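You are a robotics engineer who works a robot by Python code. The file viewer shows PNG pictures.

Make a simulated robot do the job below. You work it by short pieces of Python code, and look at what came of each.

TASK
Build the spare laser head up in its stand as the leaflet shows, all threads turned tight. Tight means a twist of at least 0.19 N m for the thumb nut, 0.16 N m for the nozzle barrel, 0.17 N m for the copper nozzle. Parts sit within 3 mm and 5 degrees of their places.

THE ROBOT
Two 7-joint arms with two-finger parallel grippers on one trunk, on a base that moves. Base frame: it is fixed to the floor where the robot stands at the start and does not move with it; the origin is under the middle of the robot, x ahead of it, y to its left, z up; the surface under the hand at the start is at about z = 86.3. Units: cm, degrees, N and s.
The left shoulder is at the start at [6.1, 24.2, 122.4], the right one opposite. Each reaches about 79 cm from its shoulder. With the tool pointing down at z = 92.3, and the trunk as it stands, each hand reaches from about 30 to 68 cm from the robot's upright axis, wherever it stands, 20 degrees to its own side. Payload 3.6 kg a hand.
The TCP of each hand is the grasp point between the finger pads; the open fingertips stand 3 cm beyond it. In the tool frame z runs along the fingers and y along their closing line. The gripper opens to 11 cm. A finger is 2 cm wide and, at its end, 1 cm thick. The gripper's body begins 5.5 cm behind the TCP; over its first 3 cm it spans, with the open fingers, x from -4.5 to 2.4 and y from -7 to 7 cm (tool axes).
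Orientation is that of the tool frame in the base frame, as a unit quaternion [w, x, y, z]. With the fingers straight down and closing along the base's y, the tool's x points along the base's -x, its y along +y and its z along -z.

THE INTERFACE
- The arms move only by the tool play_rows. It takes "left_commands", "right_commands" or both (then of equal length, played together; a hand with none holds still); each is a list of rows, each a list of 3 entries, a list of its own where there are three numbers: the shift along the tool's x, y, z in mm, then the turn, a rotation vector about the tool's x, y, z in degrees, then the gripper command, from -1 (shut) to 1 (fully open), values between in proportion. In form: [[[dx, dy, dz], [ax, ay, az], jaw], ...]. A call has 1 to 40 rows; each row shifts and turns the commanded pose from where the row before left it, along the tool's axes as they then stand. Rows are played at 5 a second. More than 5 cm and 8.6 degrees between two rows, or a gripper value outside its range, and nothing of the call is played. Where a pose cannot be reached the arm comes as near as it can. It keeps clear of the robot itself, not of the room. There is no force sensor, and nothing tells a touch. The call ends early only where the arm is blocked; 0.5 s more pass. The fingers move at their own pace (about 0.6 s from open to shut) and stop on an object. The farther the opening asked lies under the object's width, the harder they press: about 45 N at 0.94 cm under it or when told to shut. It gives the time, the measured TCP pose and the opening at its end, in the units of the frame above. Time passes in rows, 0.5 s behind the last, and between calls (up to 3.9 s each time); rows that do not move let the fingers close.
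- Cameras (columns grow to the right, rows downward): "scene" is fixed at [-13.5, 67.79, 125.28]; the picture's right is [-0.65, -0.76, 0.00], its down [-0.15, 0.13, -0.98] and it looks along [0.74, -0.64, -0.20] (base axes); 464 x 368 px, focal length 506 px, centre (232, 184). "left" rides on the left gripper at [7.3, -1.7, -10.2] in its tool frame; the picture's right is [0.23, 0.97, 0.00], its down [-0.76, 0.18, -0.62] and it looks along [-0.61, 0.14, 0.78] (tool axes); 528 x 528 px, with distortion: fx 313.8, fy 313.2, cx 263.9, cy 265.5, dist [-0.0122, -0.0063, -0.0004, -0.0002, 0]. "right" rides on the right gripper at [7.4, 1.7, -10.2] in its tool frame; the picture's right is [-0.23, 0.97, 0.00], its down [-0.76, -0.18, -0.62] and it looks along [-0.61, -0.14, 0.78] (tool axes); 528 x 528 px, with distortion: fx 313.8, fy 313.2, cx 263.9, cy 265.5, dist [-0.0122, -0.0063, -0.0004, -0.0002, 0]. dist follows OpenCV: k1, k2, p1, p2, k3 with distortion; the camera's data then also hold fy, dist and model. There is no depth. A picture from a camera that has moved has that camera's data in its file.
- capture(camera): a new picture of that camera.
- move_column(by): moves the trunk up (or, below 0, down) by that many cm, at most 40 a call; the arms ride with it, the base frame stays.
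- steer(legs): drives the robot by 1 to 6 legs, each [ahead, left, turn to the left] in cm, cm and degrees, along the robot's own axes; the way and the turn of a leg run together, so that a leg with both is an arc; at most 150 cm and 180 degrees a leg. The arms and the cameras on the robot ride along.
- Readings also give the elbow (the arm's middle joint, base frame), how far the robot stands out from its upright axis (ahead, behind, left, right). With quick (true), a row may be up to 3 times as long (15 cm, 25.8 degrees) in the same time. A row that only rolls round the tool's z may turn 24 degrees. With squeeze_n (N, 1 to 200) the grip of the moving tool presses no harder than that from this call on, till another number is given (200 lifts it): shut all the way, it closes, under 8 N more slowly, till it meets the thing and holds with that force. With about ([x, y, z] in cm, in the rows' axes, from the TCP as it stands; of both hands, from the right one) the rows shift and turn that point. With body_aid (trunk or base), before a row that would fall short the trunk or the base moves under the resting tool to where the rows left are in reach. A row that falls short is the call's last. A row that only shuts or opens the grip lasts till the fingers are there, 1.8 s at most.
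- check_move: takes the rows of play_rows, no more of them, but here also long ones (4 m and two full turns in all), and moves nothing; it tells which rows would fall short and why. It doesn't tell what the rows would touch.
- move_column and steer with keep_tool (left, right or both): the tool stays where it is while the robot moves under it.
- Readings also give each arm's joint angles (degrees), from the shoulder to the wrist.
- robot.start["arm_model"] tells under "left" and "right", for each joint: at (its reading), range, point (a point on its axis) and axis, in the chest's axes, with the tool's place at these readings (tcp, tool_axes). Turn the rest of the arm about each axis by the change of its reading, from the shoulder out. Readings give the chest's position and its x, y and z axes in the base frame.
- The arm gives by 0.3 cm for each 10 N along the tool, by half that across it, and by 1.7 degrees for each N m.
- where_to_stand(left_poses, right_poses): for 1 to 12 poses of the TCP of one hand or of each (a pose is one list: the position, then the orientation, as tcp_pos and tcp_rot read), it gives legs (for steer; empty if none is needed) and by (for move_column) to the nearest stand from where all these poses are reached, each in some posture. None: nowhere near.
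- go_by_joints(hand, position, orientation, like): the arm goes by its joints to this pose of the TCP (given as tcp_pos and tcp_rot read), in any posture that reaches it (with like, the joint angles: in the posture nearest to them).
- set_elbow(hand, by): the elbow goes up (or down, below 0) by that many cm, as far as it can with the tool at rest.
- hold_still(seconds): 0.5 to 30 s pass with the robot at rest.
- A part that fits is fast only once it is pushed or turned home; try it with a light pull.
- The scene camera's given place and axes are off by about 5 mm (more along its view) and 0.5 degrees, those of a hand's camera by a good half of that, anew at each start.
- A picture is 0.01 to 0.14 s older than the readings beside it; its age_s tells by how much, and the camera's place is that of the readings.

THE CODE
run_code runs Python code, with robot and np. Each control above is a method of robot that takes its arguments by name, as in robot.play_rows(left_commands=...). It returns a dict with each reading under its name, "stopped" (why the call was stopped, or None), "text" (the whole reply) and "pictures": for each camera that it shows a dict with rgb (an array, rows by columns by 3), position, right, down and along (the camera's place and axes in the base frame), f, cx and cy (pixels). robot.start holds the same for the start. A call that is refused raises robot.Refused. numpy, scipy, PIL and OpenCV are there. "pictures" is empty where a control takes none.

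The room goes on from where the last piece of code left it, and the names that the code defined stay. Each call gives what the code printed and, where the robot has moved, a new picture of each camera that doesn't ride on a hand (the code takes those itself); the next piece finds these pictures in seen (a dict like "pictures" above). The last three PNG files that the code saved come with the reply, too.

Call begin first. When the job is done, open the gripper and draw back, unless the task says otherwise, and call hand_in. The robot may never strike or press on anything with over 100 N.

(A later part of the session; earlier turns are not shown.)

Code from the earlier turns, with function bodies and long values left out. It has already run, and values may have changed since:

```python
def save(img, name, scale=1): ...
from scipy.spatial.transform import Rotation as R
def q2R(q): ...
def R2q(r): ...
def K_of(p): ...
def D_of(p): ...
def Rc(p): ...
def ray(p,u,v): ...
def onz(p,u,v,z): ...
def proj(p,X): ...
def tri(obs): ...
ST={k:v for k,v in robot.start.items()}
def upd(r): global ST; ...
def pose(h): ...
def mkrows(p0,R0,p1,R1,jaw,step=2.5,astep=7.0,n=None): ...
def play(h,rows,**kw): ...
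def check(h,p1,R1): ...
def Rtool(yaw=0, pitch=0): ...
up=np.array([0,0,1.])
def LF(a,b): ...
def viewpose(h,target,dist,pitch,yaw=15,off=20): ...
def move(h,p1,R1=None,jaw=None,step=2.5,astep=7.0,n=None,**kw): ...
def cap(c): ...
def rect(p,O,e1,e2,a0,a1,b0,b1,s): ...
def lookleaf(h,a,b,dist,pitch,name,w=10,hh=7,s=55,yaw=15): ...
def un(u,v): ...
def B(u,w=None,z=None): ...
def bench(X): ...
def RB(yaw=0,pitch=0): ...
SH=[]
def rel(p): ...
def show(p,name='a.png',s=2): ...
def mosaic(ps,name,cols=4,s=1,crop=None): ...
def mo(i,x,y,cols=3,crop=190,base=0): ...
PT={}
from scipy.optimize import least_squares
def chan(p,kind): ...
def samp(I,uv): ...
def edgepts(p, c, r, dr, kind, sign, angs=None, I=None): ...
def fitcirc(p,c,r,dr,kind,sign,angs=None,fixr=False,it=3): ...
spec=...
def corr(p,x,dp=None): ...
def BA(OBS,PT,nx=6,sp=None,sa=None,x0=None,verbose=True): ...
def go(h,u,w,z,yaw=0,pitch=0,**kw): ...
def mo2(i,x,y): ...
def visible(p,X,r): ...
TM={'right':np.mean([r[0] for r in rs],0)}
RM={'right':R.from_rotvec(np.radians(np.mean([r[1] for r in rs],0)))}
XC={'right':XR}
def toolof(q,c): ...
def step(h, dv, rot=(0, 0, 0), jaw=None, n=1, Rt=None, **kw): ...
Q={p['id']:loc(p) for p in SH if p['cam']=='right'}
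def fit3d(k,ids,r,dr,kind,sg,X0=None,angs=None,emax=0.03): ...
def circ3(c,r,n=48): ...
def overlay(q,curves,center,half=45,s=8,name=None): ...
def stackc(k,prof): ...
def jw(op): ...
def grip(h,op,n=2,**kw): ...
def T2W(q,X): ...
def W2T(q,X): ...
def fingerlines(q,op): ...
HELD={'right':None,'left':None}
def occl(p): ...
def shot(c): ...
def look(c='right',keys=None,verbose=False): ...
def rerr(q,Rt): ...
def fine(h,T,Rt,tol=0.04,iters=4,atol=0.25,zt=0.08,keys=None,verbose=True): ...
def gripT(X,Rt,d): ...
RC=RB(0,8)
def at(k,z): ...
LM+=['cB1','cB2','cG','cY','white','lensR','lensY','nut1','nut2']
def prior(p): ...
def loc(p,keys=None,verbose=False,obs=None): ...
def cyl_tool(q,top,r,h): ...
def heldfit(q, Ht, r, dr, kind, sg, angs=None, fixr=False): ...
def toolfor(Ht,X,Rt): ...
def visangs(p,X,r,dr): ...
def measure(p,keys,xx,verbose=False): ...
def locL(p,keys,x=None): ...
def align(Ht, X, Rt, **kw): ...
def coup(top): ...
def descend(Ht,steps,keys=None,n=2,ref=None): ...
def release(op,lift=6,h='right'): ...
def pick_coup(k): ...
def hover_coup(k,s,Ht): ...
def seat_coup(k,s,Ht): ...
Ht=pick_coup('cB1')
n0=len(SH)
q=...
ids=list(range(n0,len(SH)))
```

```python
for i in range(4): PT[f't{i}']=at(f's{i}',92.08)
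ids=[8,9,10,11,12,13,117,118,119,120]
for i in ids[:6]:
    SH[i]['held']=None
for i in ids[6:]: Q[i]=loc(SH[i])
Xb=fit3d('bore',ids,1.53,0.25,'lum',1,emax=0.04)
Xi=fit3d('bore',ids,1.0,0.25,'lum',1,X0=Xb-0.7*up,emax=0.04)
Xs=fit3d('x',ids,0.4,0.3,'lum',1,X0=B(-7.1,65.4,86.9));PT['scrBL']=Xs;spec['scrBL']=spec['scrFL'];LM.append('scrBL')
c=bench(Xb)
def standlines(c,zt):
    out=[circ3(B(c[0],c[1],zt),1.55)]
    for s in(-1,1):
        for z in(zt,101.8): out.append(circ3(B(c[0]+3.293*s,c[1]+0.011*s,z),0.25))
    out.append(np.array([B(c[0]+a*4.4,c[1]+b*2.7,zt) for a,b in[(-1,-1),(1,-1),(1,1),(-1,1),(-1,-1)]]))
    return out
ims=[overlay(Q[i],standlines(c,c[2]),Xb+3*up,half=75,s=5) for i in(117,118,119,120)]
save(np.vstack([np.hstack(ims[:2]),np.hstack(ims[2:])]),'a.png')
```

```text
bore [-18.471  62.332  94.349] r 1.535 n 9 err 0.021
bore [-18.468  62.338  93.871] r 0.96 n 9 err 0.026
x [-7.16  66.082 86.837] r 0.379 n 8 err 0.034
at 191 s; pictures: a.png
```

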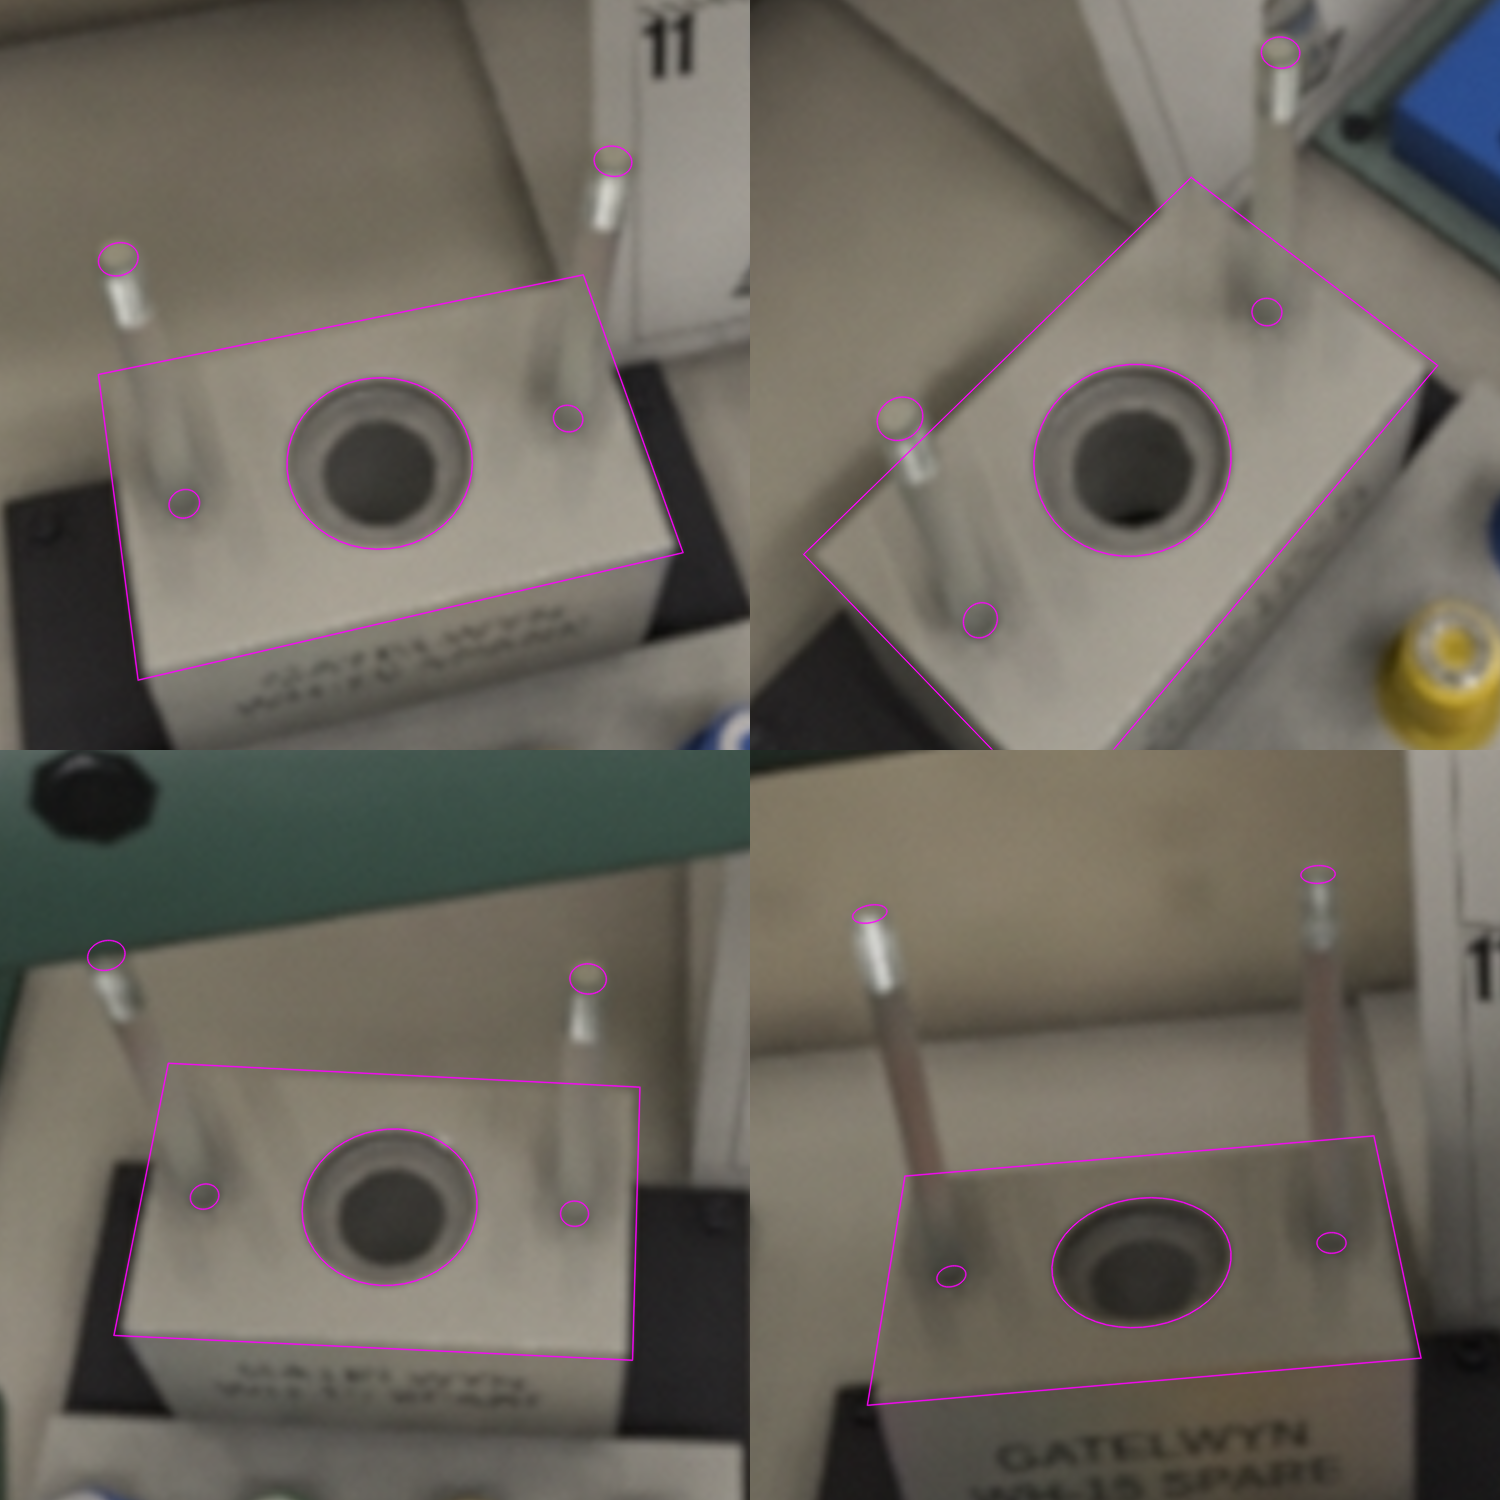

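```python
PT['bore']=Xb;spec['bore']=(1.535,0.25,'lum',1)
rs=[rel(p) for p in SH if p['cam']=='right']
TM['right']=np.mean([r[0] for r in rs],0);RM['right']=R.from_rotvec(np.radians(np.mean([r[1] for r in rs],0)));print(TM)
sel=[];last=None
for p in SH:
    if p['cam']!='right': continue
    if last is None or np.linalg.norm(p['tcp']-last['tcp'])>0.9 or (p['Rt'].inv()*last['Rt']).magnitude()>0.05: sel.append(p['id']);last=p
print(len(sel))
static=['scrFL','scrFR','scrBL','ringA','ringB','brass','greyL','greyR','blkL','blkR','bluL','bluR','lensG','lensR','lensY','white','nut1','nut2','bore']
OBS=[]
for i in sel:
    ks=list(static)
    if i<=44: ks+=['s0','s1','s2','s3']
    if i>=117: ks+=['t0','t1','t2','t3']
    SH[i].pop('_m',None)
    OBS+=measure(SH[i],ks,XC['right'])
from scipy.sparse import lil_matrix
def BA2(OBS,x0,fix=()):
    ks=sorted({o[1] for o in OBS if o[1] not in fix});vs=sorted({o[0] for o in OBS});allk=ks+list(fix)
    byv={v:([allk.index(o[1]) for o in OBS if o[0]==v],np.array([o[2] for o in OBS if o[0]==v])) for v in vs}
    D0=np.array([prior(SH[v]) for v in vs]);nk=3*len(ks);XF=np.array([PT[k] for k in fix]).reshape(-1,3)
    def f(z):
        x=z[:6];X=np.vstack([z[6:6+nk].reshape(-1,3),XF]);D=z[6+nk:].reshape(-1,6);res=[]
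        for j,v in enumerate(vs): res.append(((proj(corr(SH[v],x,D[j]),X[byv[v][0]])-byv[v][1])/0.12).ravel())
        res.append(x/0.4);res.append(((D-D0)/np.array([0.04]*3+[0.05]*3)).ravel());return np.concatenate(res)
    z0=np.r_[x0,np.concatenate([PT[k] for k in ks]) if ks else [],D0.ravel()];m=len(f(z0));Sp=lil_matrix((m,len(z0)));r=0
    for j,v in enumerate(vs):
        for k in byv[v][0]:
            Sp[r:r+2,:6]=1;Sp[r:r+2,6+nk+6*j:12+nk+6*j]=1
            if k<len(ks):Sp[r:r+2,6+3*k:9+3*k]=1
            r+=2
    n=r
    for i in range(6):Sp[r,i]=1;r+=1
    for i in range(6*len(vs)):Sp[r,6+nk+i]=1;r+=1
    from scipy.optimize._numdiff import approx_derivative,group_columns
    Sp=Sp.tocsr();g=group_columns(Sp)
    s=least_squares(f,z0,jac=lambda z:approx_derivative(f,z,method='2-point',abs_step=1e-5,sparsity=(Sp,g)).toarray(),loss='soft_l1',max_nfev=30)
    cov=np.linalg.inv(s.jac.T@s.jac)
    print('x',s.x[:6],'sd',np.sqrt(np.diag(cov))[:6],'rms',np.sqrt(np.mean(s.fun[:n]**2))*0.12,'pose sd',(s.x[6+nk:].reshape(-1,6)-D0).std(0))
    return s.x[:6],dict(zip(ks,s.x[6:6+nk].reshape(-1,3)))
x,X=BA2(OBS,XC['right'])
for k in X:print(k,bench(X[k]),bench(X[k]-PT[k]),sum(o[1]==k for o in OBS))
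```

```text
{'right': array([  7.326,   1.685, -10.238]), 'left': array([  7.383,  -1.614, -10.273])}
48
x [ 0.059  0.124 -0.189 -0.289 -0.22   0.322] sd [0.03  0.043 0.042 0.048 0.028 0.027] rms 0.09370967760586718 pose sd [0.04  0.034 0.039 0.021 0.026 0.033]
blkL [-5.73  47.844 88.928] [-0.034 -0.064 -0.049] 15
blkR [ 0.861 48.13  88.929] [-0.027 -0.067 -0.041] 12
bluL [-6.259 62.448 88.914] [-0.033 -0.034 -0.067] 20
bluR [ 0.336 62.474 88.919] [-0.021 -0.039 -0.067] 26
bore [-18.522  62.3    94.293] [-0.052 -0.032 -0.056] 9
brass [11.918 62.914 87.9  ] [ 0.007 -0.048 -0.062] 21
greyL [-2.492 54.907 88.921] [-0.032 -0.052 -0.058] 18
greyR [ 4.095 55.301 88.919] [-0.016 -0.057 -0.06 ] 17
lensG [ 6.418 48.479 87.94 ] [-0.014 -0.073 -0.05 ] 16
lensR [17.163 53.4   88.019] [ 0.009 -0.07  -0.038] 23
lensY [21.655 48.164 88.013] [ 0.012 -0.079 -0.039] 18
nut1 [ 6.449 61.264 88.307] [-0.006 -0.06  -0.036] 20
nut2 [16.463 48.268 88.331] [-0.003 -0.076 -0.011] 17
ringA [11.537 54.609 87.946] [-0.005 -0.072 -0.026] 18
ringB [11.704 47.891 87.943] [-0.006 -0.081 -0.035] 15
s0 [-23.606  56.892  89.546] [-0.064 -0.048 -0.06 ] 7
s1 [-20.202  56.903  89.546] [-0.057 -0.047 -0.059] 7
s2 [-16.796  56.909  89.539] [-0.05  -0.048 -0.055] 7
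s3 [-13.4    56.928  89.542] [-0.044 -0.048 -0.058] 7
scrBL [-7.189 66.044 86.792] [-0.029 -0.039 -0.045] 7
scrFL [-7.171 44.651 86.843] [-0.036 -0.071 -0.05 ] 7
scrFR [28.204 44.755 86.838] [ 0.06  -0.099 -0.105] 7
t0 [-23.591  56.876  92.013] [-0.049 -0.064 -0.067] 4
t1 [-20.183  56.909  92.04 ] [-0.037 -0.041 -0.04 ] 4
t2 [-16.798  56.919  92.071] [-0.052 -0.038 -0.009] 4
t3 [-13.402  56.927  92.055] [-0.046 -0.049 -0.025] 4
white [17.29  58.022 87.784] [ 0.006 -0.068 -0.03 ] 21
at 191 s; pictures: none, as the robot has not moved
```

```python
PT.update(X);XC['right']=x
for i in range(4): PT[f't{i}']=B(*bench(PT[f't{i}'])[:2],92.05)
LM=[k for k in LM if k not in('s0','s1','s2','s3')]+['bore']
C=bench(PT['bore'])[:2]; print(C,LM)
R90=RB(-90,0);R0_=RB(0,0)
def approach(X,Rt,ztip,op,zsafe=102,above=2.0,tol=0.07):
    Tg=np.array([X[0],X[1],ztip])-3*Rt.apply([0,0,1])
    move('right',np.array([Tg[0],Tg[1],zsafe]),Rt,jaw=jw(op))
    move('right',Tg+above*up,Rt,step=2)
    q=fine('right',Tg+above*up,Rt,tol=tol,atol=0.45,zt=0.2,iters=2)
    return Tg,q
def lower(Tg,q,Rt,tol=0.09):
    step('right',(0,0,Tg[2]-q['T'][2]),n=3,Rt=q['TR'])
    return fine('right',Tg,Rt,tol=tol,atol=0.6,zt=0.1,iters=2)
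go('right',0,52,108,-20,0)
go('right',15,50,104,-90,0)
Tg,q=approach(PT['lensY'],R90,87.42,4.4)
q=lower(Tg,q,R90);print(q['used'],ST['right_joint angles'])
overlay(q,fingerlines(q,4.4)+stackc('lensY',[(1.5,88.1),(1.5,86.7)]),T2W(q,[0,0,2.5]),half=90,s=5,name='a.png');
```

```text
[-18.522  62.3  ] ['scrFL', 'scrFR', 'ringA', 'ringB', 'brass', 'greyL', 'greyR', 'blkL', 'blkR', 'bluL', 'bluR', 'lensG', 'white', 'lensR', 'lensY', 'nut1', 'nut2', 't0', 't1', 't2', 't3', 'scrBL', 'bore']
off by 0.34 0.5 time_s: 192.4
left_tcp_pos: [43.58, 49.77, 98.96]
left_tcp_rot: [0.371, 0.486, 0.756, -0.237]
left_opening: 11.02
left_joint angles: [85.3, 73.3, -97.8, 111.8, 142.7, -48.1, -57.1]
left_elbow: [10.97, 72.37, 119.21]
right_tcp_pos: [49.91, 13.35, 107.96]
right_tcp_rot: [0.003, 0.047, 0.999, 0.001]
ri
 fine n 5 res 0.2 err [-0.023  0.007  0.032] ang [ 0.11   0.085 -0.45 ]
 fine n 3 res 0.12 err [-0.053  0.051  0.044] ang [ 0.112  0.097 -0.487]
['lensR', 'lensY', 'nut2'] [103.5, 74.6, -123.4, 121.5, -125.5, 78.2, -62.5]
at 199 s; pictures: scene, a.png
```

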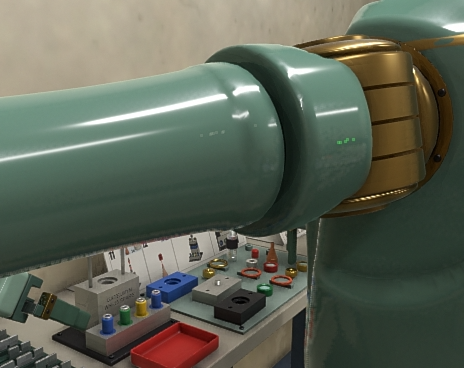

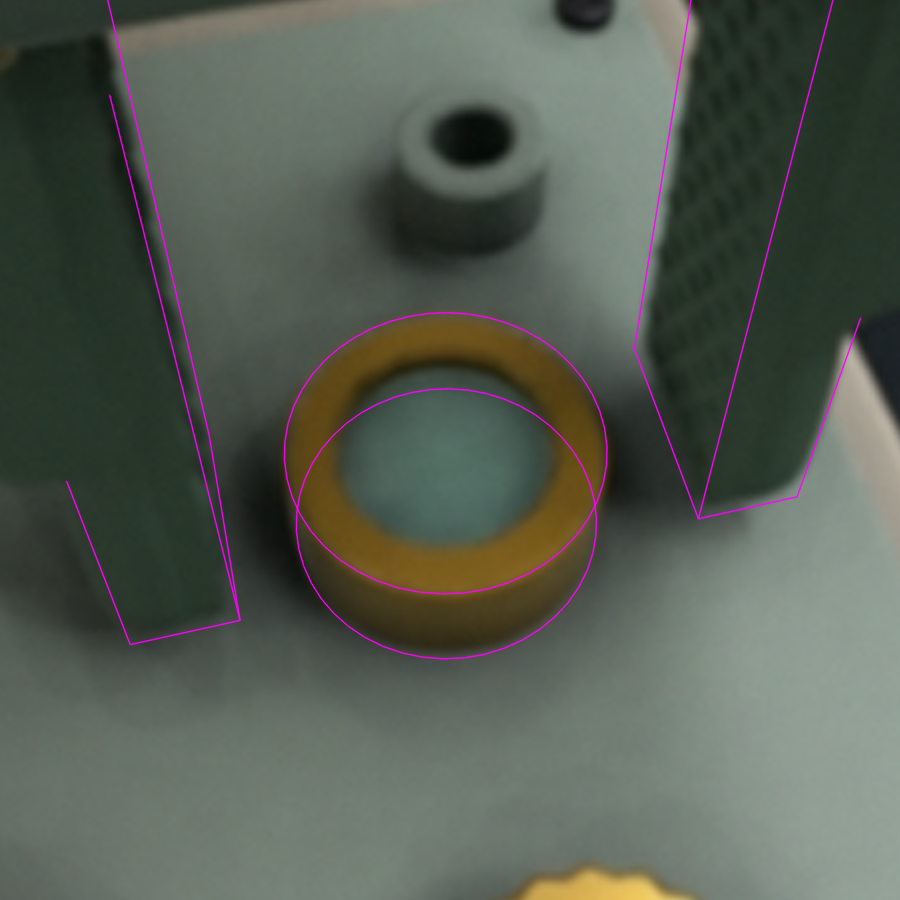

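```python
def take(k,qpre,rad,hgt,sq,oprange,fit=None,angs=None,lift=12):
    fit=fit or spec[k]
    Hp=W2T(qpre,PT[k]);f0=fitcirc(qpre,PT[k],*fit,angs);bias=Hp-W2T(qpre,f0[0])
    if k in LM: LM.remove(k)
    op=grip('right',0,n=3,squeeze_n=sq);print('grip',op,'bias',bias);assert oprange[0]<op<oprange[1]
    HELD['right']=cyl_tool(qpre,PT[k]+0.15*up,rad,hgt)
    q=look();Ht=heldfit(q,Hp-bias,*fit,angs)
    step('right',(0,0,2),n=4,Rt=q['TR'])
    if lift>2: step('right',(0,0,lift-2),n=int(np.ceil((lift-2)/2.5)),Rt=q['TR'])
    q=look();Ht=heldfit(q,Ht,*fit,angs);print('Ht',Ht+bias,'open',ST['right_opening']);return Ht+bias,bias
def goheld(Ht,X,Rt,**kw): return move('right',toolfor(Ht,X,Rt),Rt,**kw)
Ht,bias=take('lensY',q,1.6,1.6,25,(2.7,3.1))
goheld(Ht,B(0,54,106),R90)
print(check('right',toolfor(Ht,B(*C,106),R90),R90),check('right',toolfor(Ht,B(*C,95.1),R90),R90))
goheld(Ht,B(C[0],C[1],106),R90)
q=look(verbose=True);heldfit(q,Ht-bias,*spec['lensY']);print(ST['right_joint angles'],bench(T2W(q,Ht)))
show(q,'a.png');show(shot('left'),'b.png')
```

```text
grip 2.88 bias [-0.002 -0.005 -0.   ]
  held shift [-0.061 -0.012  0.   ] r 1.002 e 0.007 48
  held shift [-0.003 -0.003  0.   ] r 0.999 e 0.007 48
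Ht [0.121 0.031 2.363] open 2.88
every row is in reach every row is in reach
125 n 6 res 0.24 T [-18.095  61.991 108.461] read [-18.137  62.173 108.41 ] d [-0.187 -0.128  0.022  0.011 -0.003  0.035] ['scrFL', 'greyR', 't0', 't1', 't2', 'bore']
  held shift [0.012 0.    0.   ] r 1.001 e 0.005 48
[110.2, 0.5, -100.7, 70.0, -105.2, 102.0, -54.2] [-18.232  62.024 106.099]
at 207 s; pictures: scene, a.png, b.png
```

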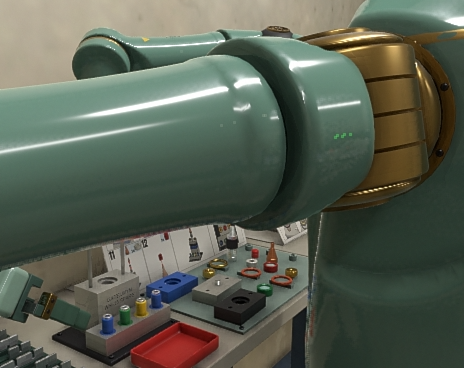

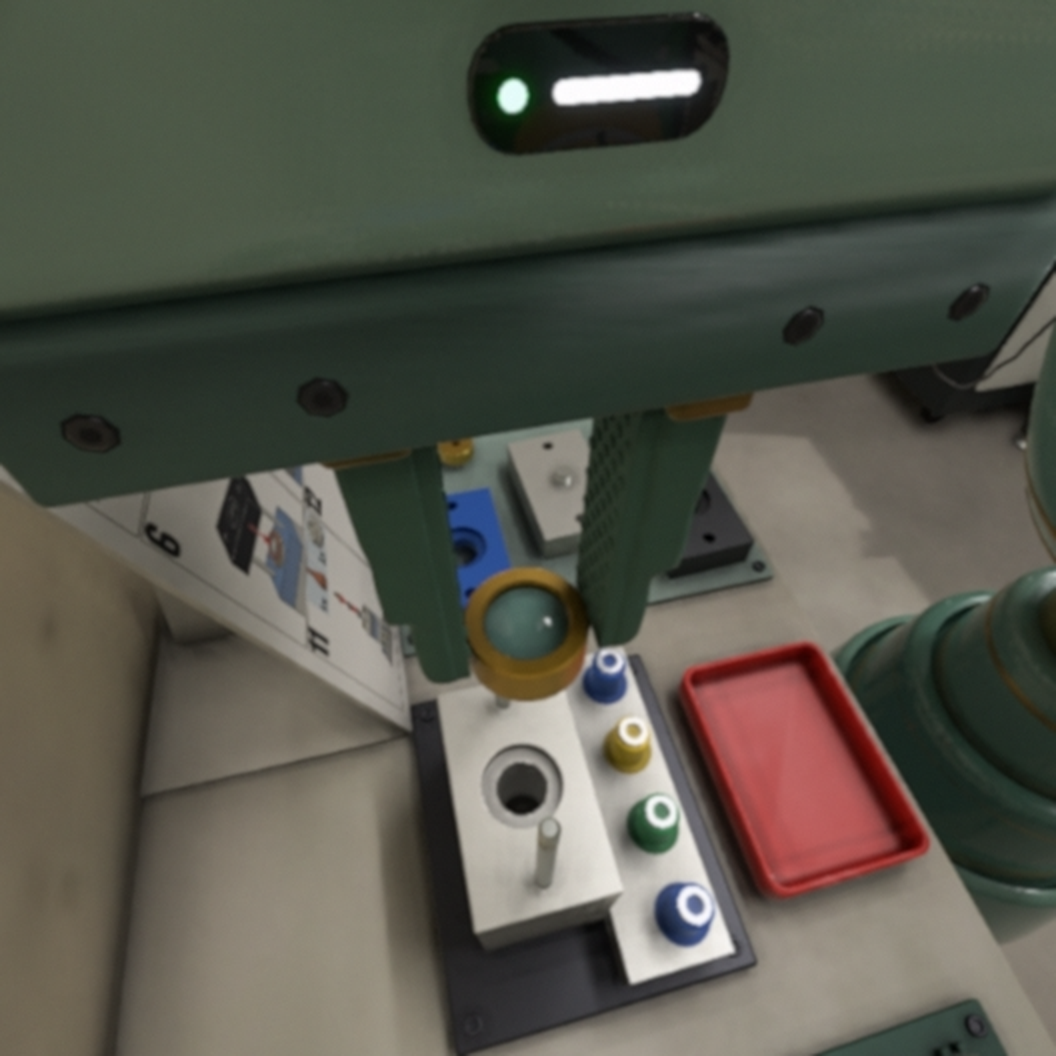

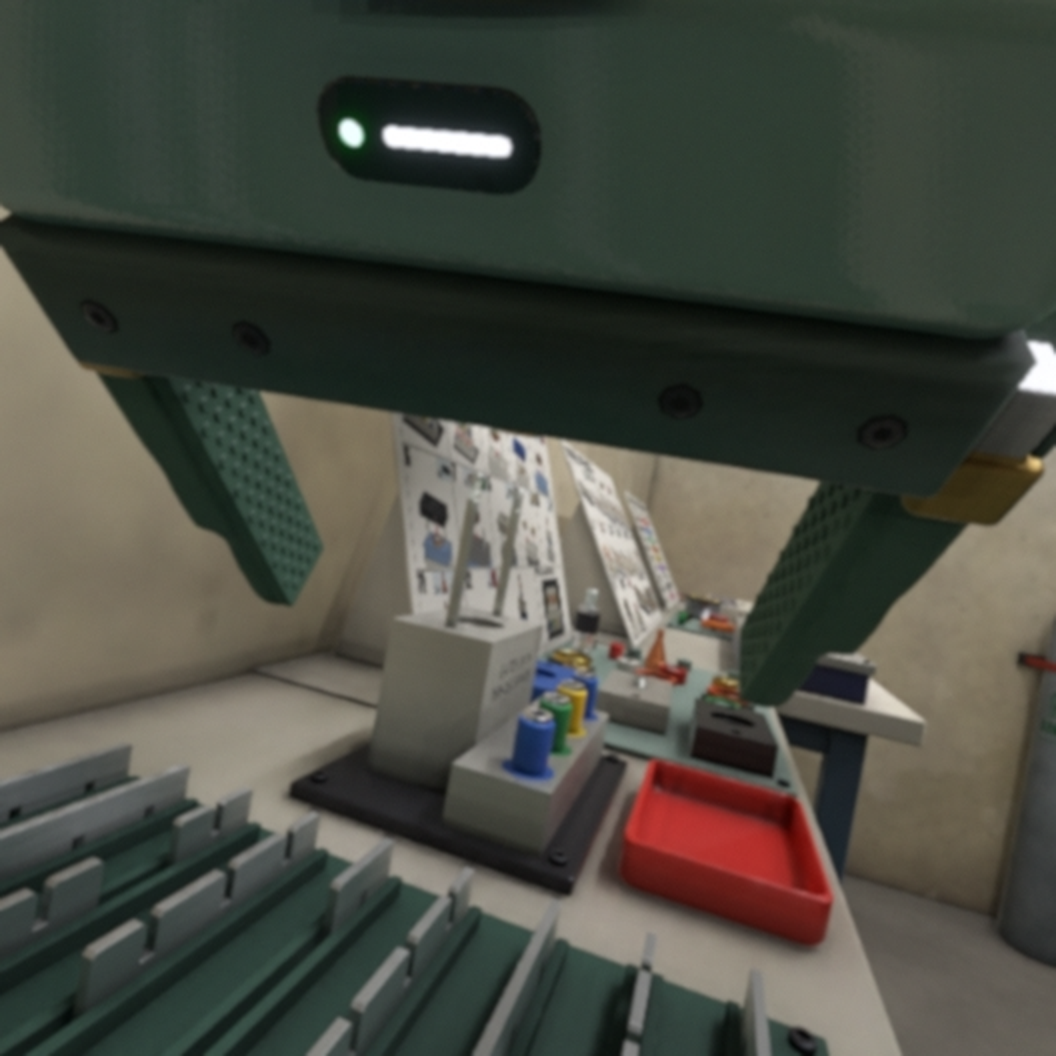

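```python
def stepto(q,Ht,X,stepcm=1.5):
    e=bench(X-T2W(q,Ht));return step('right',e,n=max(1,int(np.ceil(np.linalg.norm(e)/stepcm))),Rt=q['TR'])
stepto(q,Ht,B(*C,103.5));q=align(Ht,B(*C,103.5),R90,tol=0.1,iters=2,zt=0.3,atol=0.35)
stepto(q,Ht,B(*C,98));q=look(verbose=True)
stepto(q,Ht,B(*C,95.9));q=align(Ht,B(*C,95.9),R90,atol=0.4);print(q['used'])
ref=T2W(q,Ht)
i1=overlay(q,[circ3(ref,1.01),circ3(ref-1.31*up,1.5),(circ3(PT['bore'],1.535),(0,255,255))],T2W(q,[0,0,3]),half=65,s=6)
pl=corr(shot('left'),XC['left'])
i2=overlay(pl,[],PT['bore']+up,half=39,s=10)
save(np.hstack([i1,i2]),'a.png')
```

```text
align n 5 res 0.18 err [ 0.097 -0.135  0.029] ang [ 0.028 -0.298  0.169]
 align n 4 res 0.13 err [ 0.024 -0.014 -0.058] ang [ 0.015 -0.312  0.241]
129 n 4 res 0.34 T [-18.41   62.335 100.308] read [-18.432  62.345 100.16 ] d [-0.116 -0.096  0.106 -0.054 -0.021  0.064] ['bluL', 't0', 't1', 't2']
 align n 4 res 0.26 err [-0.049  0.017 -0.108] ang [ 0.016 -0.386  0.23 ]
 align n 4 res 0.3 err [ 0.062 -0.016 -0.03 ] ang [-0.057 -0.328  0.217]
 align n 4 res 0.22 err [-0.028 -0.008  0.014] ang [-0.068 -0.435  0.192]
 align n 4 res 0.16 err [0.041 0.022 0.011] ang [0.269 0.037 0.174]
 align n 4 res 0.35 err [-0.063 -0.019 -0.037] ang [0.188 0.092 0.186]
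['bluL', 't0', 't1', 't2']
at 213 s; pictures: scene, a.png
```

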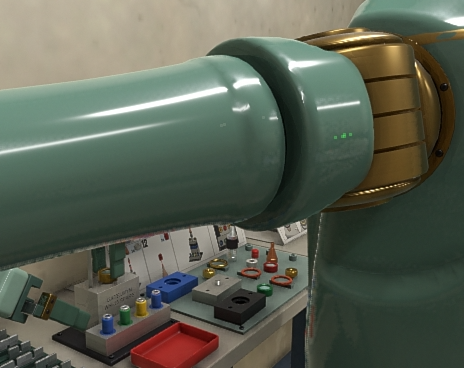

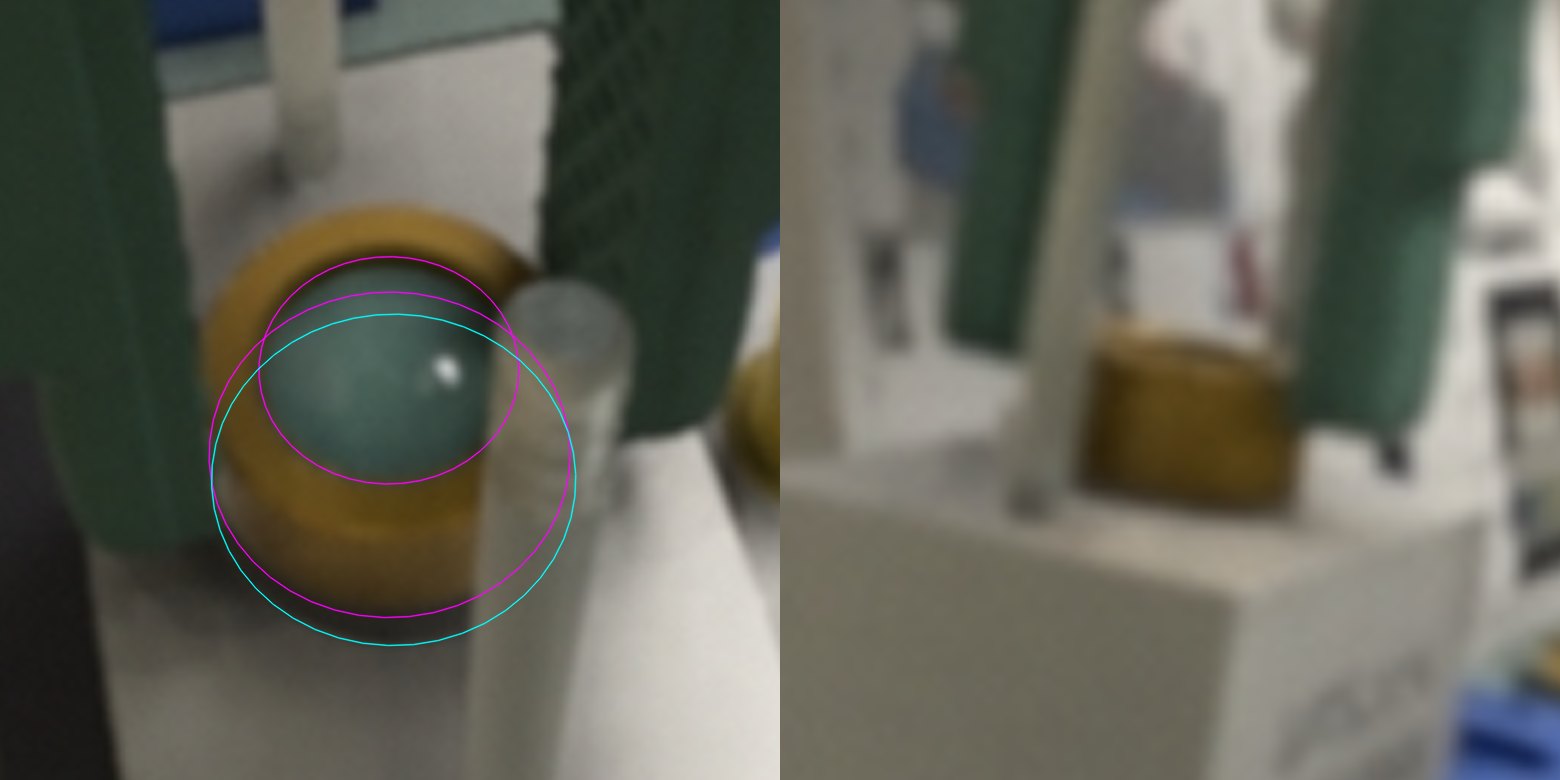

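```python
step('right',(-0.04,-0.01,0),Rt=q['TR'])
q=descend(Ht,[0.3,0.3,0.25,0.2],ref=R90)
ref=T2W(q,Ht)
i1=overlay(q,[circ3(ref,1.01),(circ3(PT['bore'],1.535),(0,255,255))],T2W(q,[0,0,3]),half=65,s=6)
pl=corr(shot('left'),XC['left'])
i2=overlay(pl,[],PT['bore']+up,half=39,s=10)
save(np.hstack([i1,i2]),'a.png')
```

```text
down 0.3 pos [-18.51   62.268  95.666] lag 0.08 n 2 ang [0.225 0.017 0.196]
 down 0.6 pos [-18.553  62.298  95.341] lag 0.06 n 2 ang [ 0.271 -0.032  0.208]
 down 0.85 pos [-18.539  62.281  95.317] lag 0.28 n 2 ang [ 0.315 -0.002  0.047]
 down 1.05 pos [-18.543  62.278  95.312] lag 0.48 n 2 ang [ 0.433 -0.077  0.121]
at 215 s; pictures: scene, a.png
```

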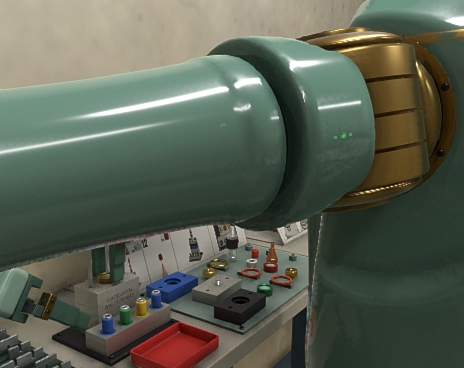

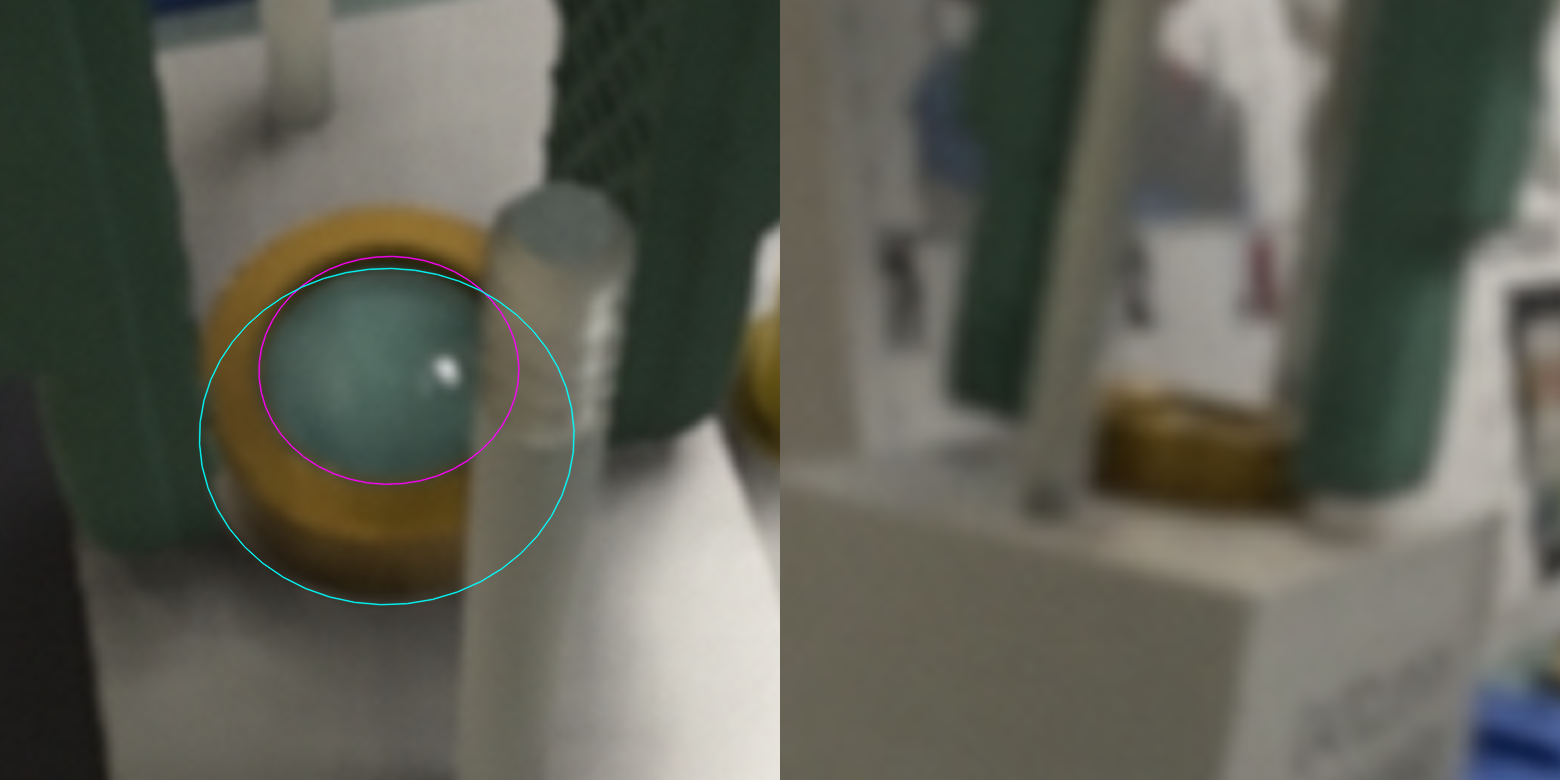

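```python
ims=[]
for i in(120,125,126,10):
    SH[i].pop('_m',None);qq=loc(SH[i],keys=LM+(['s0','s1','s2','s3'] if i<44 else []))
    cur=[(circ3(B(*C,94.293),1.535),(0,255,255)),(circ3(B(*C,93.9),1.53),(255,0,255)),(circ3(B(*C,93.9),0.97),(255,0,255))]
    ims.append(np.vstack([overlay(qq,[],PT['bore'],half=26,s=8),overlay(qq,cur,PT['bore'],half=26,s=8)]))
save(np.hstack(ims),'a.png')
```

```text
at 215 s; pictures: a.png
```

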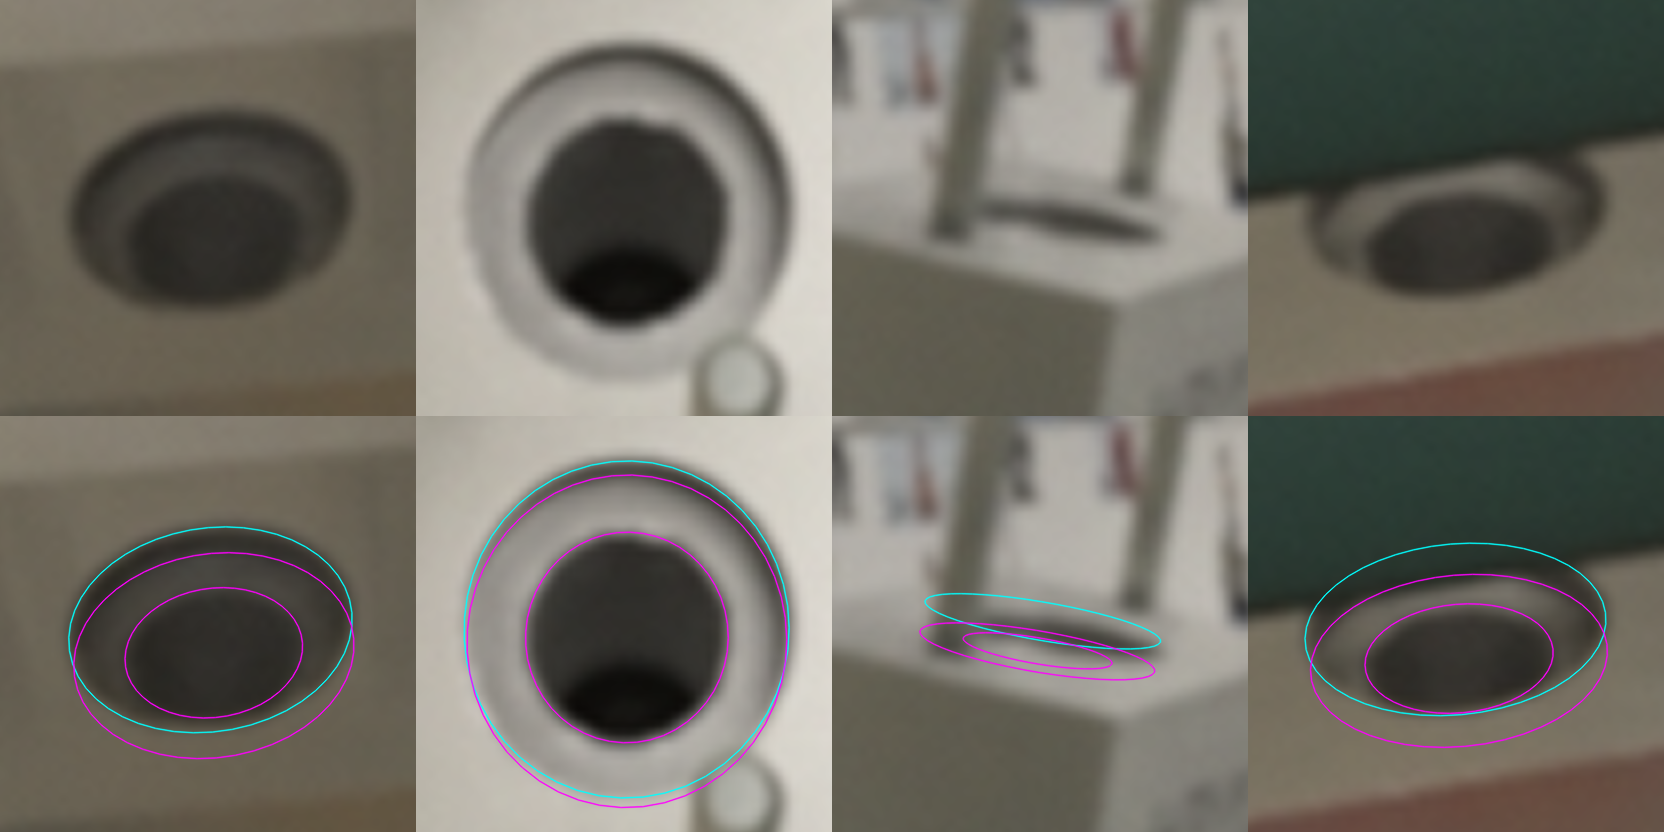

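```python
q=descend(Ht,[0.2],ref=R90)
heldfit(q,Ht-bias,*spec['lensY'],angs=np.arange(-20,200,7.5))
step('right',(0,0,0.6),n=2,Rt=q['TR']);q=look();print(bench(T2W(q,Ht)),bench(q['tcp']))
release(4.2,lift=11)
n0=len(SH)
go('right',-17,60,108.5,-60,0,jaw=1);look()
for v in [(-19,58,108,0,0),(-17,54,106,10,15),(-21,55,107,-30,12)]:
    go('right',*v); q=look(verbose=True)
ids=list(range(n0,len(SH)))
mosaic(SH[n0:],'a.png',cols=2,crop=190,s=1.5)
Xc=fit3d('lensY',ids,*spec['lensY'],X0=B(*C,95.2))
```

```text
down 0.2 pos [-18.54   62.283  95.246] lag 0.13 n 2 ang [ 0.488 -0.06   0.152]
  held shift [ 0.045 -0.017  0.   ] r 1.014 e 0.006 30
[-18.545  62.301  95.269] [-18.479  62.285  97.6  ]
opening 4.26
146 n 12 res 0.44 T [-18.981  58.156 107.882] read [-18.979  58.216 107.9  ] d [ 0.019 -0.01   0.058 -0.019 -0.071 -0.161] ['brass', 'greyL', 'greyR', 'blkL', 'bluL', 'bluR', 'nut1', 't0', 't1', 't2', 't3', 'scrBL']
147 n 8 res 0.28 T [-16.994  53.975 106.007] read [-16.973  53.92  105.94 ] d [ 0.147 -0.041  0.056  0.06   0.011 -0.071] ['greyL', 'bluL', 'bluR', 'nut1', 't0', 't1', 't2', 't3']
148 n 13 res 0.31 T [-21.081  54.97  107.016] read [-21.064  54.996 107.09 ] d [-0.078  0.013  0.061 -0.022 -0.035 -0.015] ['scrFL', 'ringA', 'greyL', 'greyR', 'blkL', 'blkR', 'bluL', 'bluR', 'lensG', 't0', 't1', 't2', 't3']
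lensY [-18.478  62.275  95.137] r 1.007 n 4 err 0.023
at 226 s; pictures: scene, a.png
```

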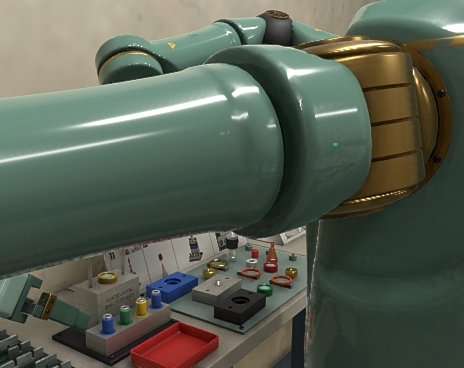

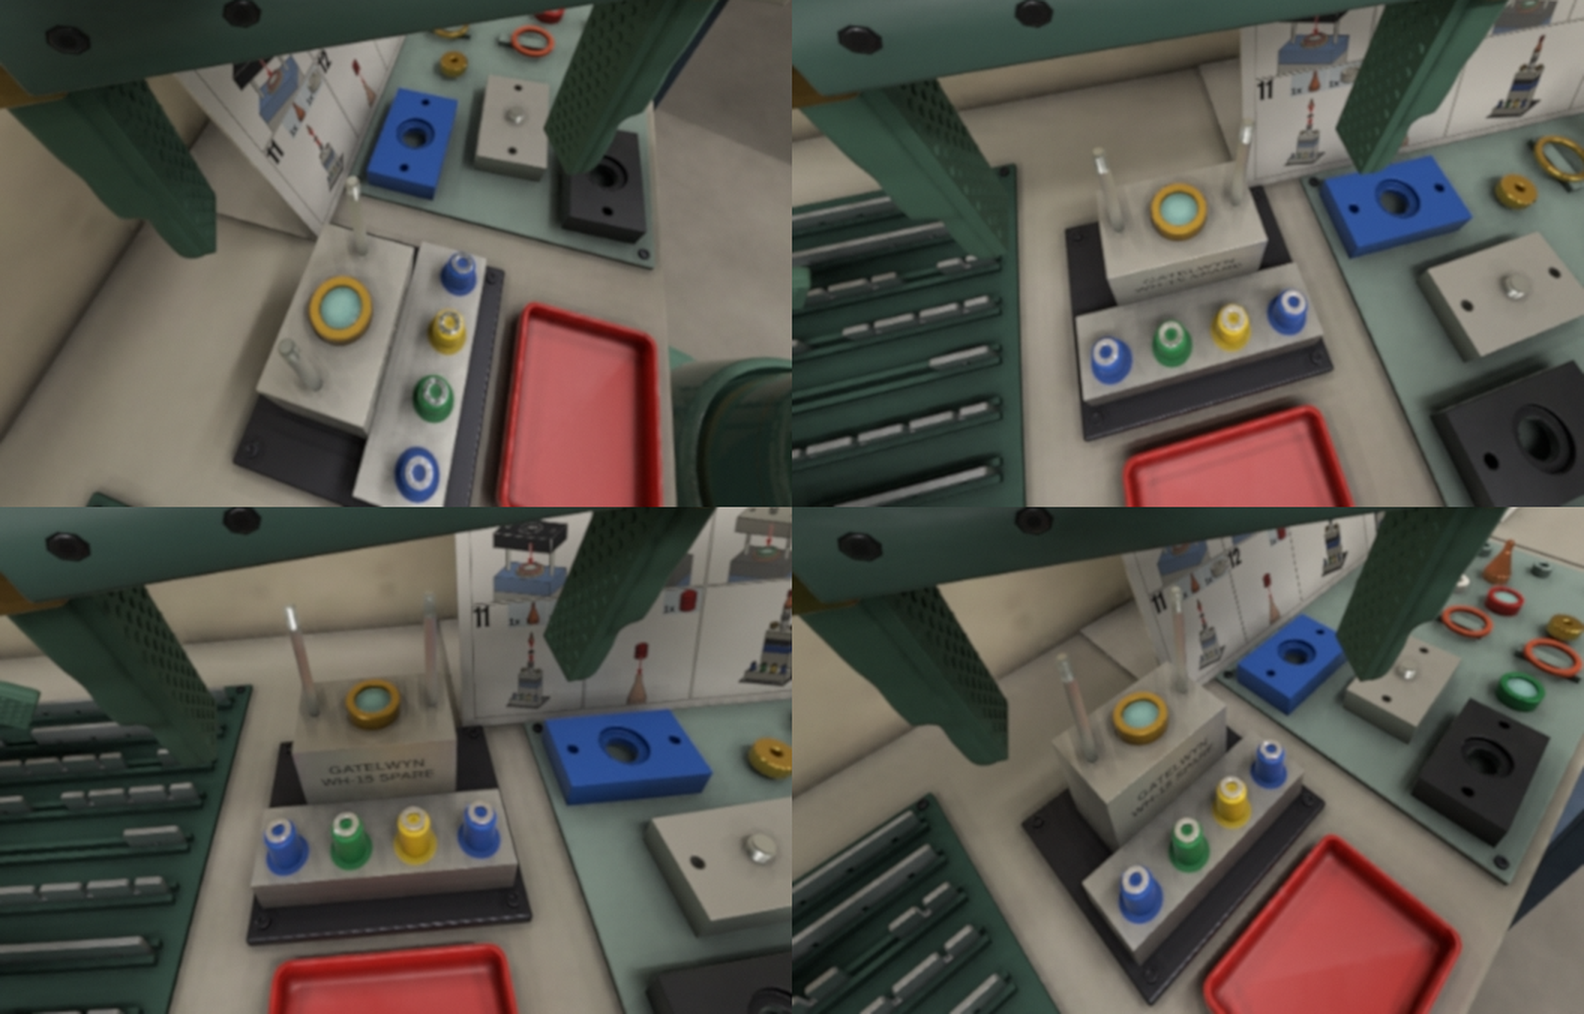

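```python
LM.remove('bore');PT['cellY']=Xc;spec['cellY']=spec['lensY']
go('right',0,53,108,0,0)
Tg,q=approach(PT['ringA'],R0_,87.66,4.9,above=1.5)
q=lower(Tg,q,R0_);print(q['used'],ST['right_joint angles'])
i1=overlay(q,fingerlines(q,4.9)+stackc('ringA',[(1.745,87.946)]),T2W(q,[0,0,2.5]),half=80,s=5)
Ht,bias=take('ringA',q,2.0,0.5,15,(3.5,4.1),lift=6)
q=look()
i2=overlay(q,[circ3(T2W(q,Ht),1.745)],T2W(q,[0,0,2.5]),half=80,s=5)
save(np.hstack([i1,i2]),'a.png')
```

```text
fine n 6 res 0.31 err [-0.038  0.058  0.072] ang [-0.163 -0.306 -0.319]
 fine n 6 res 0.28 err [-0.082  0.016 -0.038] ang [-0.191 -0.337 -0.33 ]
['ringA', 'ringB', 'greyR', 'lensG', 'lensR', 'nut2'] [101.9, 51.2, -120.1, 111.7, -118.4, 76.6, -139.9]
grip 3.81 bias [-0.003  0.002 -0.   ]
  held shift [0.082 0.111 0.   ] r 1.773 e 0.018 48
  held shift [-0.005 -0.072  0.   ] r 1.736 e 0.025 48
Ht [-0.072  0.014  2.752] open 3.8
at 237 s; pictures: scene, a.png
```

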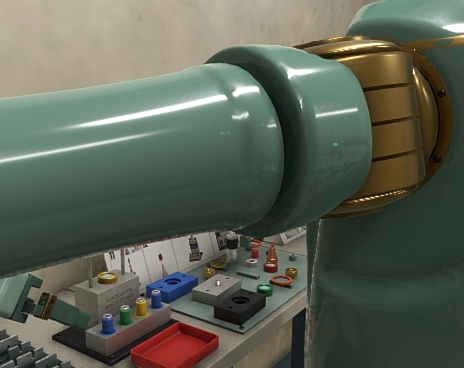

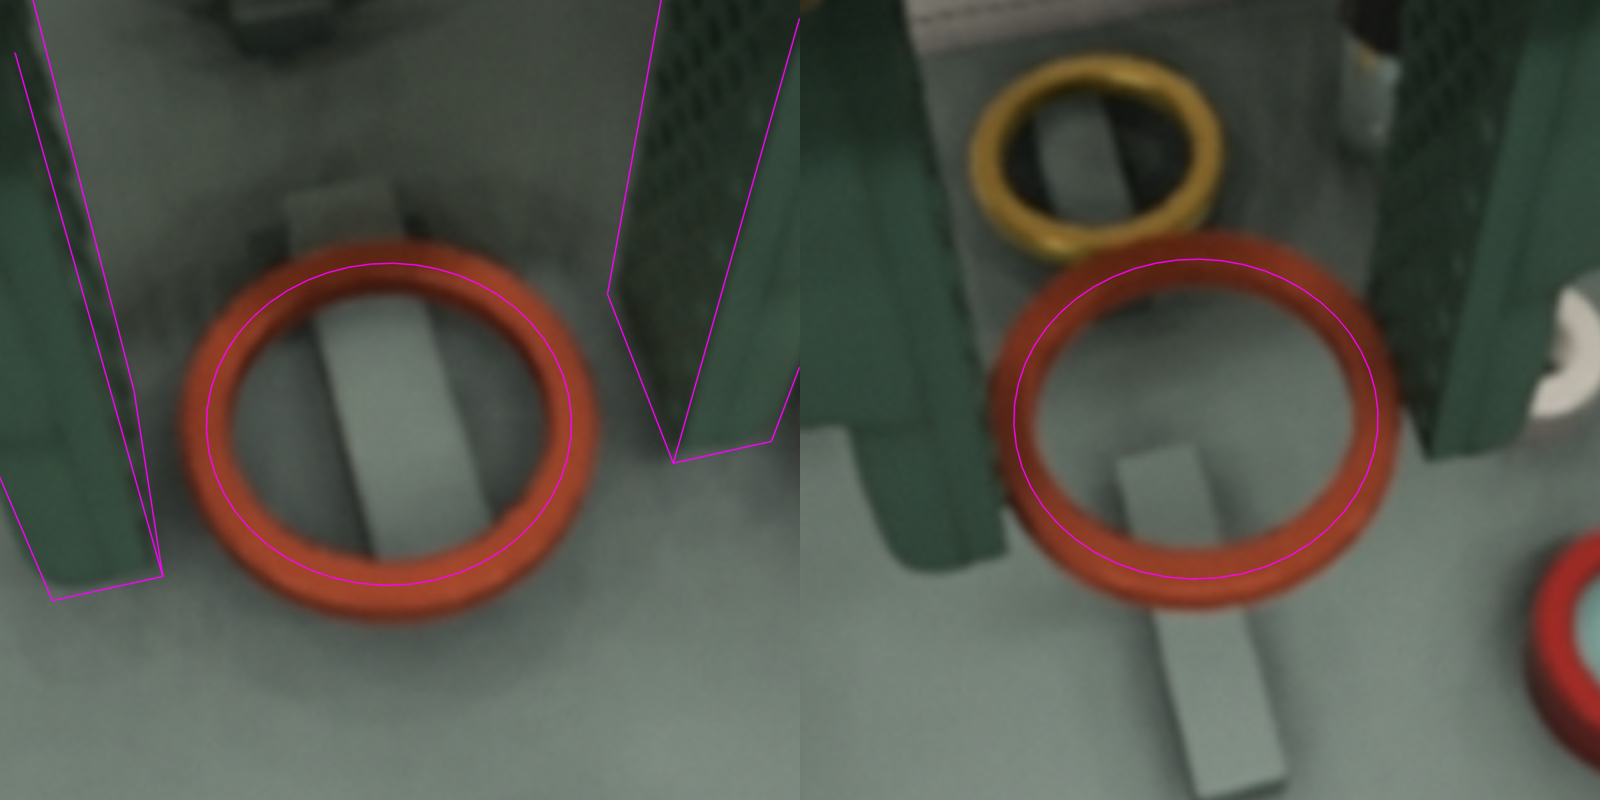

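```python
_chan=chan
def chan(p,kind):
    if kind in('cred','cyel','cgrn','cblu'):
        I=p['rgb'].astype(np.float32);r,g,b=I[...,0],I[...,1],I[...,2];s=r+g+b+20
        return 300*{'cred':(r-g)/s,'cyel':(r-b)/s,'cgrn':(g-r)/s,'cblu':(b-r)/s}[kind]
    return _chan(p,kind)
def ringfit(q,c,kind='cred',angs=None,v=True):
    fi=fitcirc(q,c,1.5,0.22,kind,1,angs);fo=fitcirc(q,c,2.0,0.22,kind,-1,angs)
    if v: print('  ring in',bench(fi[0]-c),round(fi[1],3),round(fi[2],3),' out',bench(fo[0]-c),round(fo[1],3),round(fo[2],3))
    return (fi[0]+fo[0])/2
qpre=Q[q['id']-3];print(qpre['open'])
bias=W2T(qpre,PT['ringA'])-W2T(qpre,ringfit(qpre,PT['ringA']));print(bias)
Ht=W2T(q,ringfit(q,T2W(q,Ht)))+bias;print(Ht)
goheld(Ht,B(5,54,105),RB(-30,0));goheld(Ht,B(-8,58,106),R90);goheld(Ht,B(*C,105),R90)
q=look(verbose=True);Ht=W2T(q,ringfit(q,T2W(q,Ht-bias)))+bias;print(Ht)
cy=bench(PT['cellY'])[:2];Cc=(C+cy)/2;print(Cc)
stepto(q,Ht,B(*Cc,103));q=align(Ht,B(*Cc,103),R90,tol=0.1,iters=2,zt=0.3,atol=0.35)
stepto(q,Ht,B(*Cc,98));q=look(verbose=True);Ht=W2T(q,ringfit(q,T2W(q,Ht-bias)))+bias;print(Ht)
f=fitcirc(q,PT['cellY'],*spec['cellY']);print(bench(f[0]),f[1:])
overlay(q,[circ3(T2W(q,Ht),1.745),(circ3(B(*Cc,95.22),1.5),(0,255,255))],T2W(q,[0,0,3.5]),half=80,s=6,name='a.png');
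```

```text
4.87
  ring in [-0.016 -0.054  0.   ] 1.47 0.017  out [-0.018 -0.014  0.   ] 2.035 0.022
[-0.034 -0.017 -0.   ]
  ring in [ 0.039 -0.034  0.   ] 1.462 0.023  out [0.01  0.037 0.   ] 2.025 0.027
[-0.108 -0.027  2.752]
off by 0.39 0.2 time_s: 242.4
left_tcp_pos: [43.47, 49.92, 99.01]
left_tcp_rot: [0.371, 0.486, 0.756, -0.237]
left_opening: 11.02
left_joint angles: [85.4, 73.3, -97.8, 111.8, 142.6, -48.1, -57.1]
left_elbow: [10.87, 72.55, 119.39]
right_tcp_pos: [55.31, 34.44, 107.54]
right_tcp_rot: [-0.002, 0.609, 0.793, 0.0]
rig
154 n 5 res 0.2 T [-18.814  62.215 107.63 ] read [-18.951  62.339 107.54 ] d [-0.024 -0.146 -0.031  0.045 -0.025  0.073] ['scrFL', 'greyL', 't0', 't1', 't2']
  ring in [-0.014  0.019  0.   ] 1.51 0.013  out [0.06  0.018 0.   ] 2.032 0.019
[-0.131 -0.009  2.752]
[-18.5    62.288]
 align n 4 res 0.18 err [-0.126 -0.037 -0.049] ang [ 0.034 -0.113 -0.126]
 align n 6 res 0.27 err [ 0.007 -0.052 -0.057] ang [ 0.012 -0.251 -0.109]
157 n 3 res 0.28 T [-18.593  62.292 100.745] read [-18.491  62.433 100.75 ] d [-0.115 -0.153  0.016  0.019 -0.028  0.015] ['bluL', 't0', 't1']
  ring in [-0.02 -0.01  0.  ] 1.51 0.018  out [0.07  0.011 0.   ] 1.96 0.028
[-0.155 -0.008  2.752]
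[-18.486  62.26   95.137] (np.float64(1.0415824913230474), 0.008598081709225935, 36)
at 245 s; pictures: scene, a.png
```

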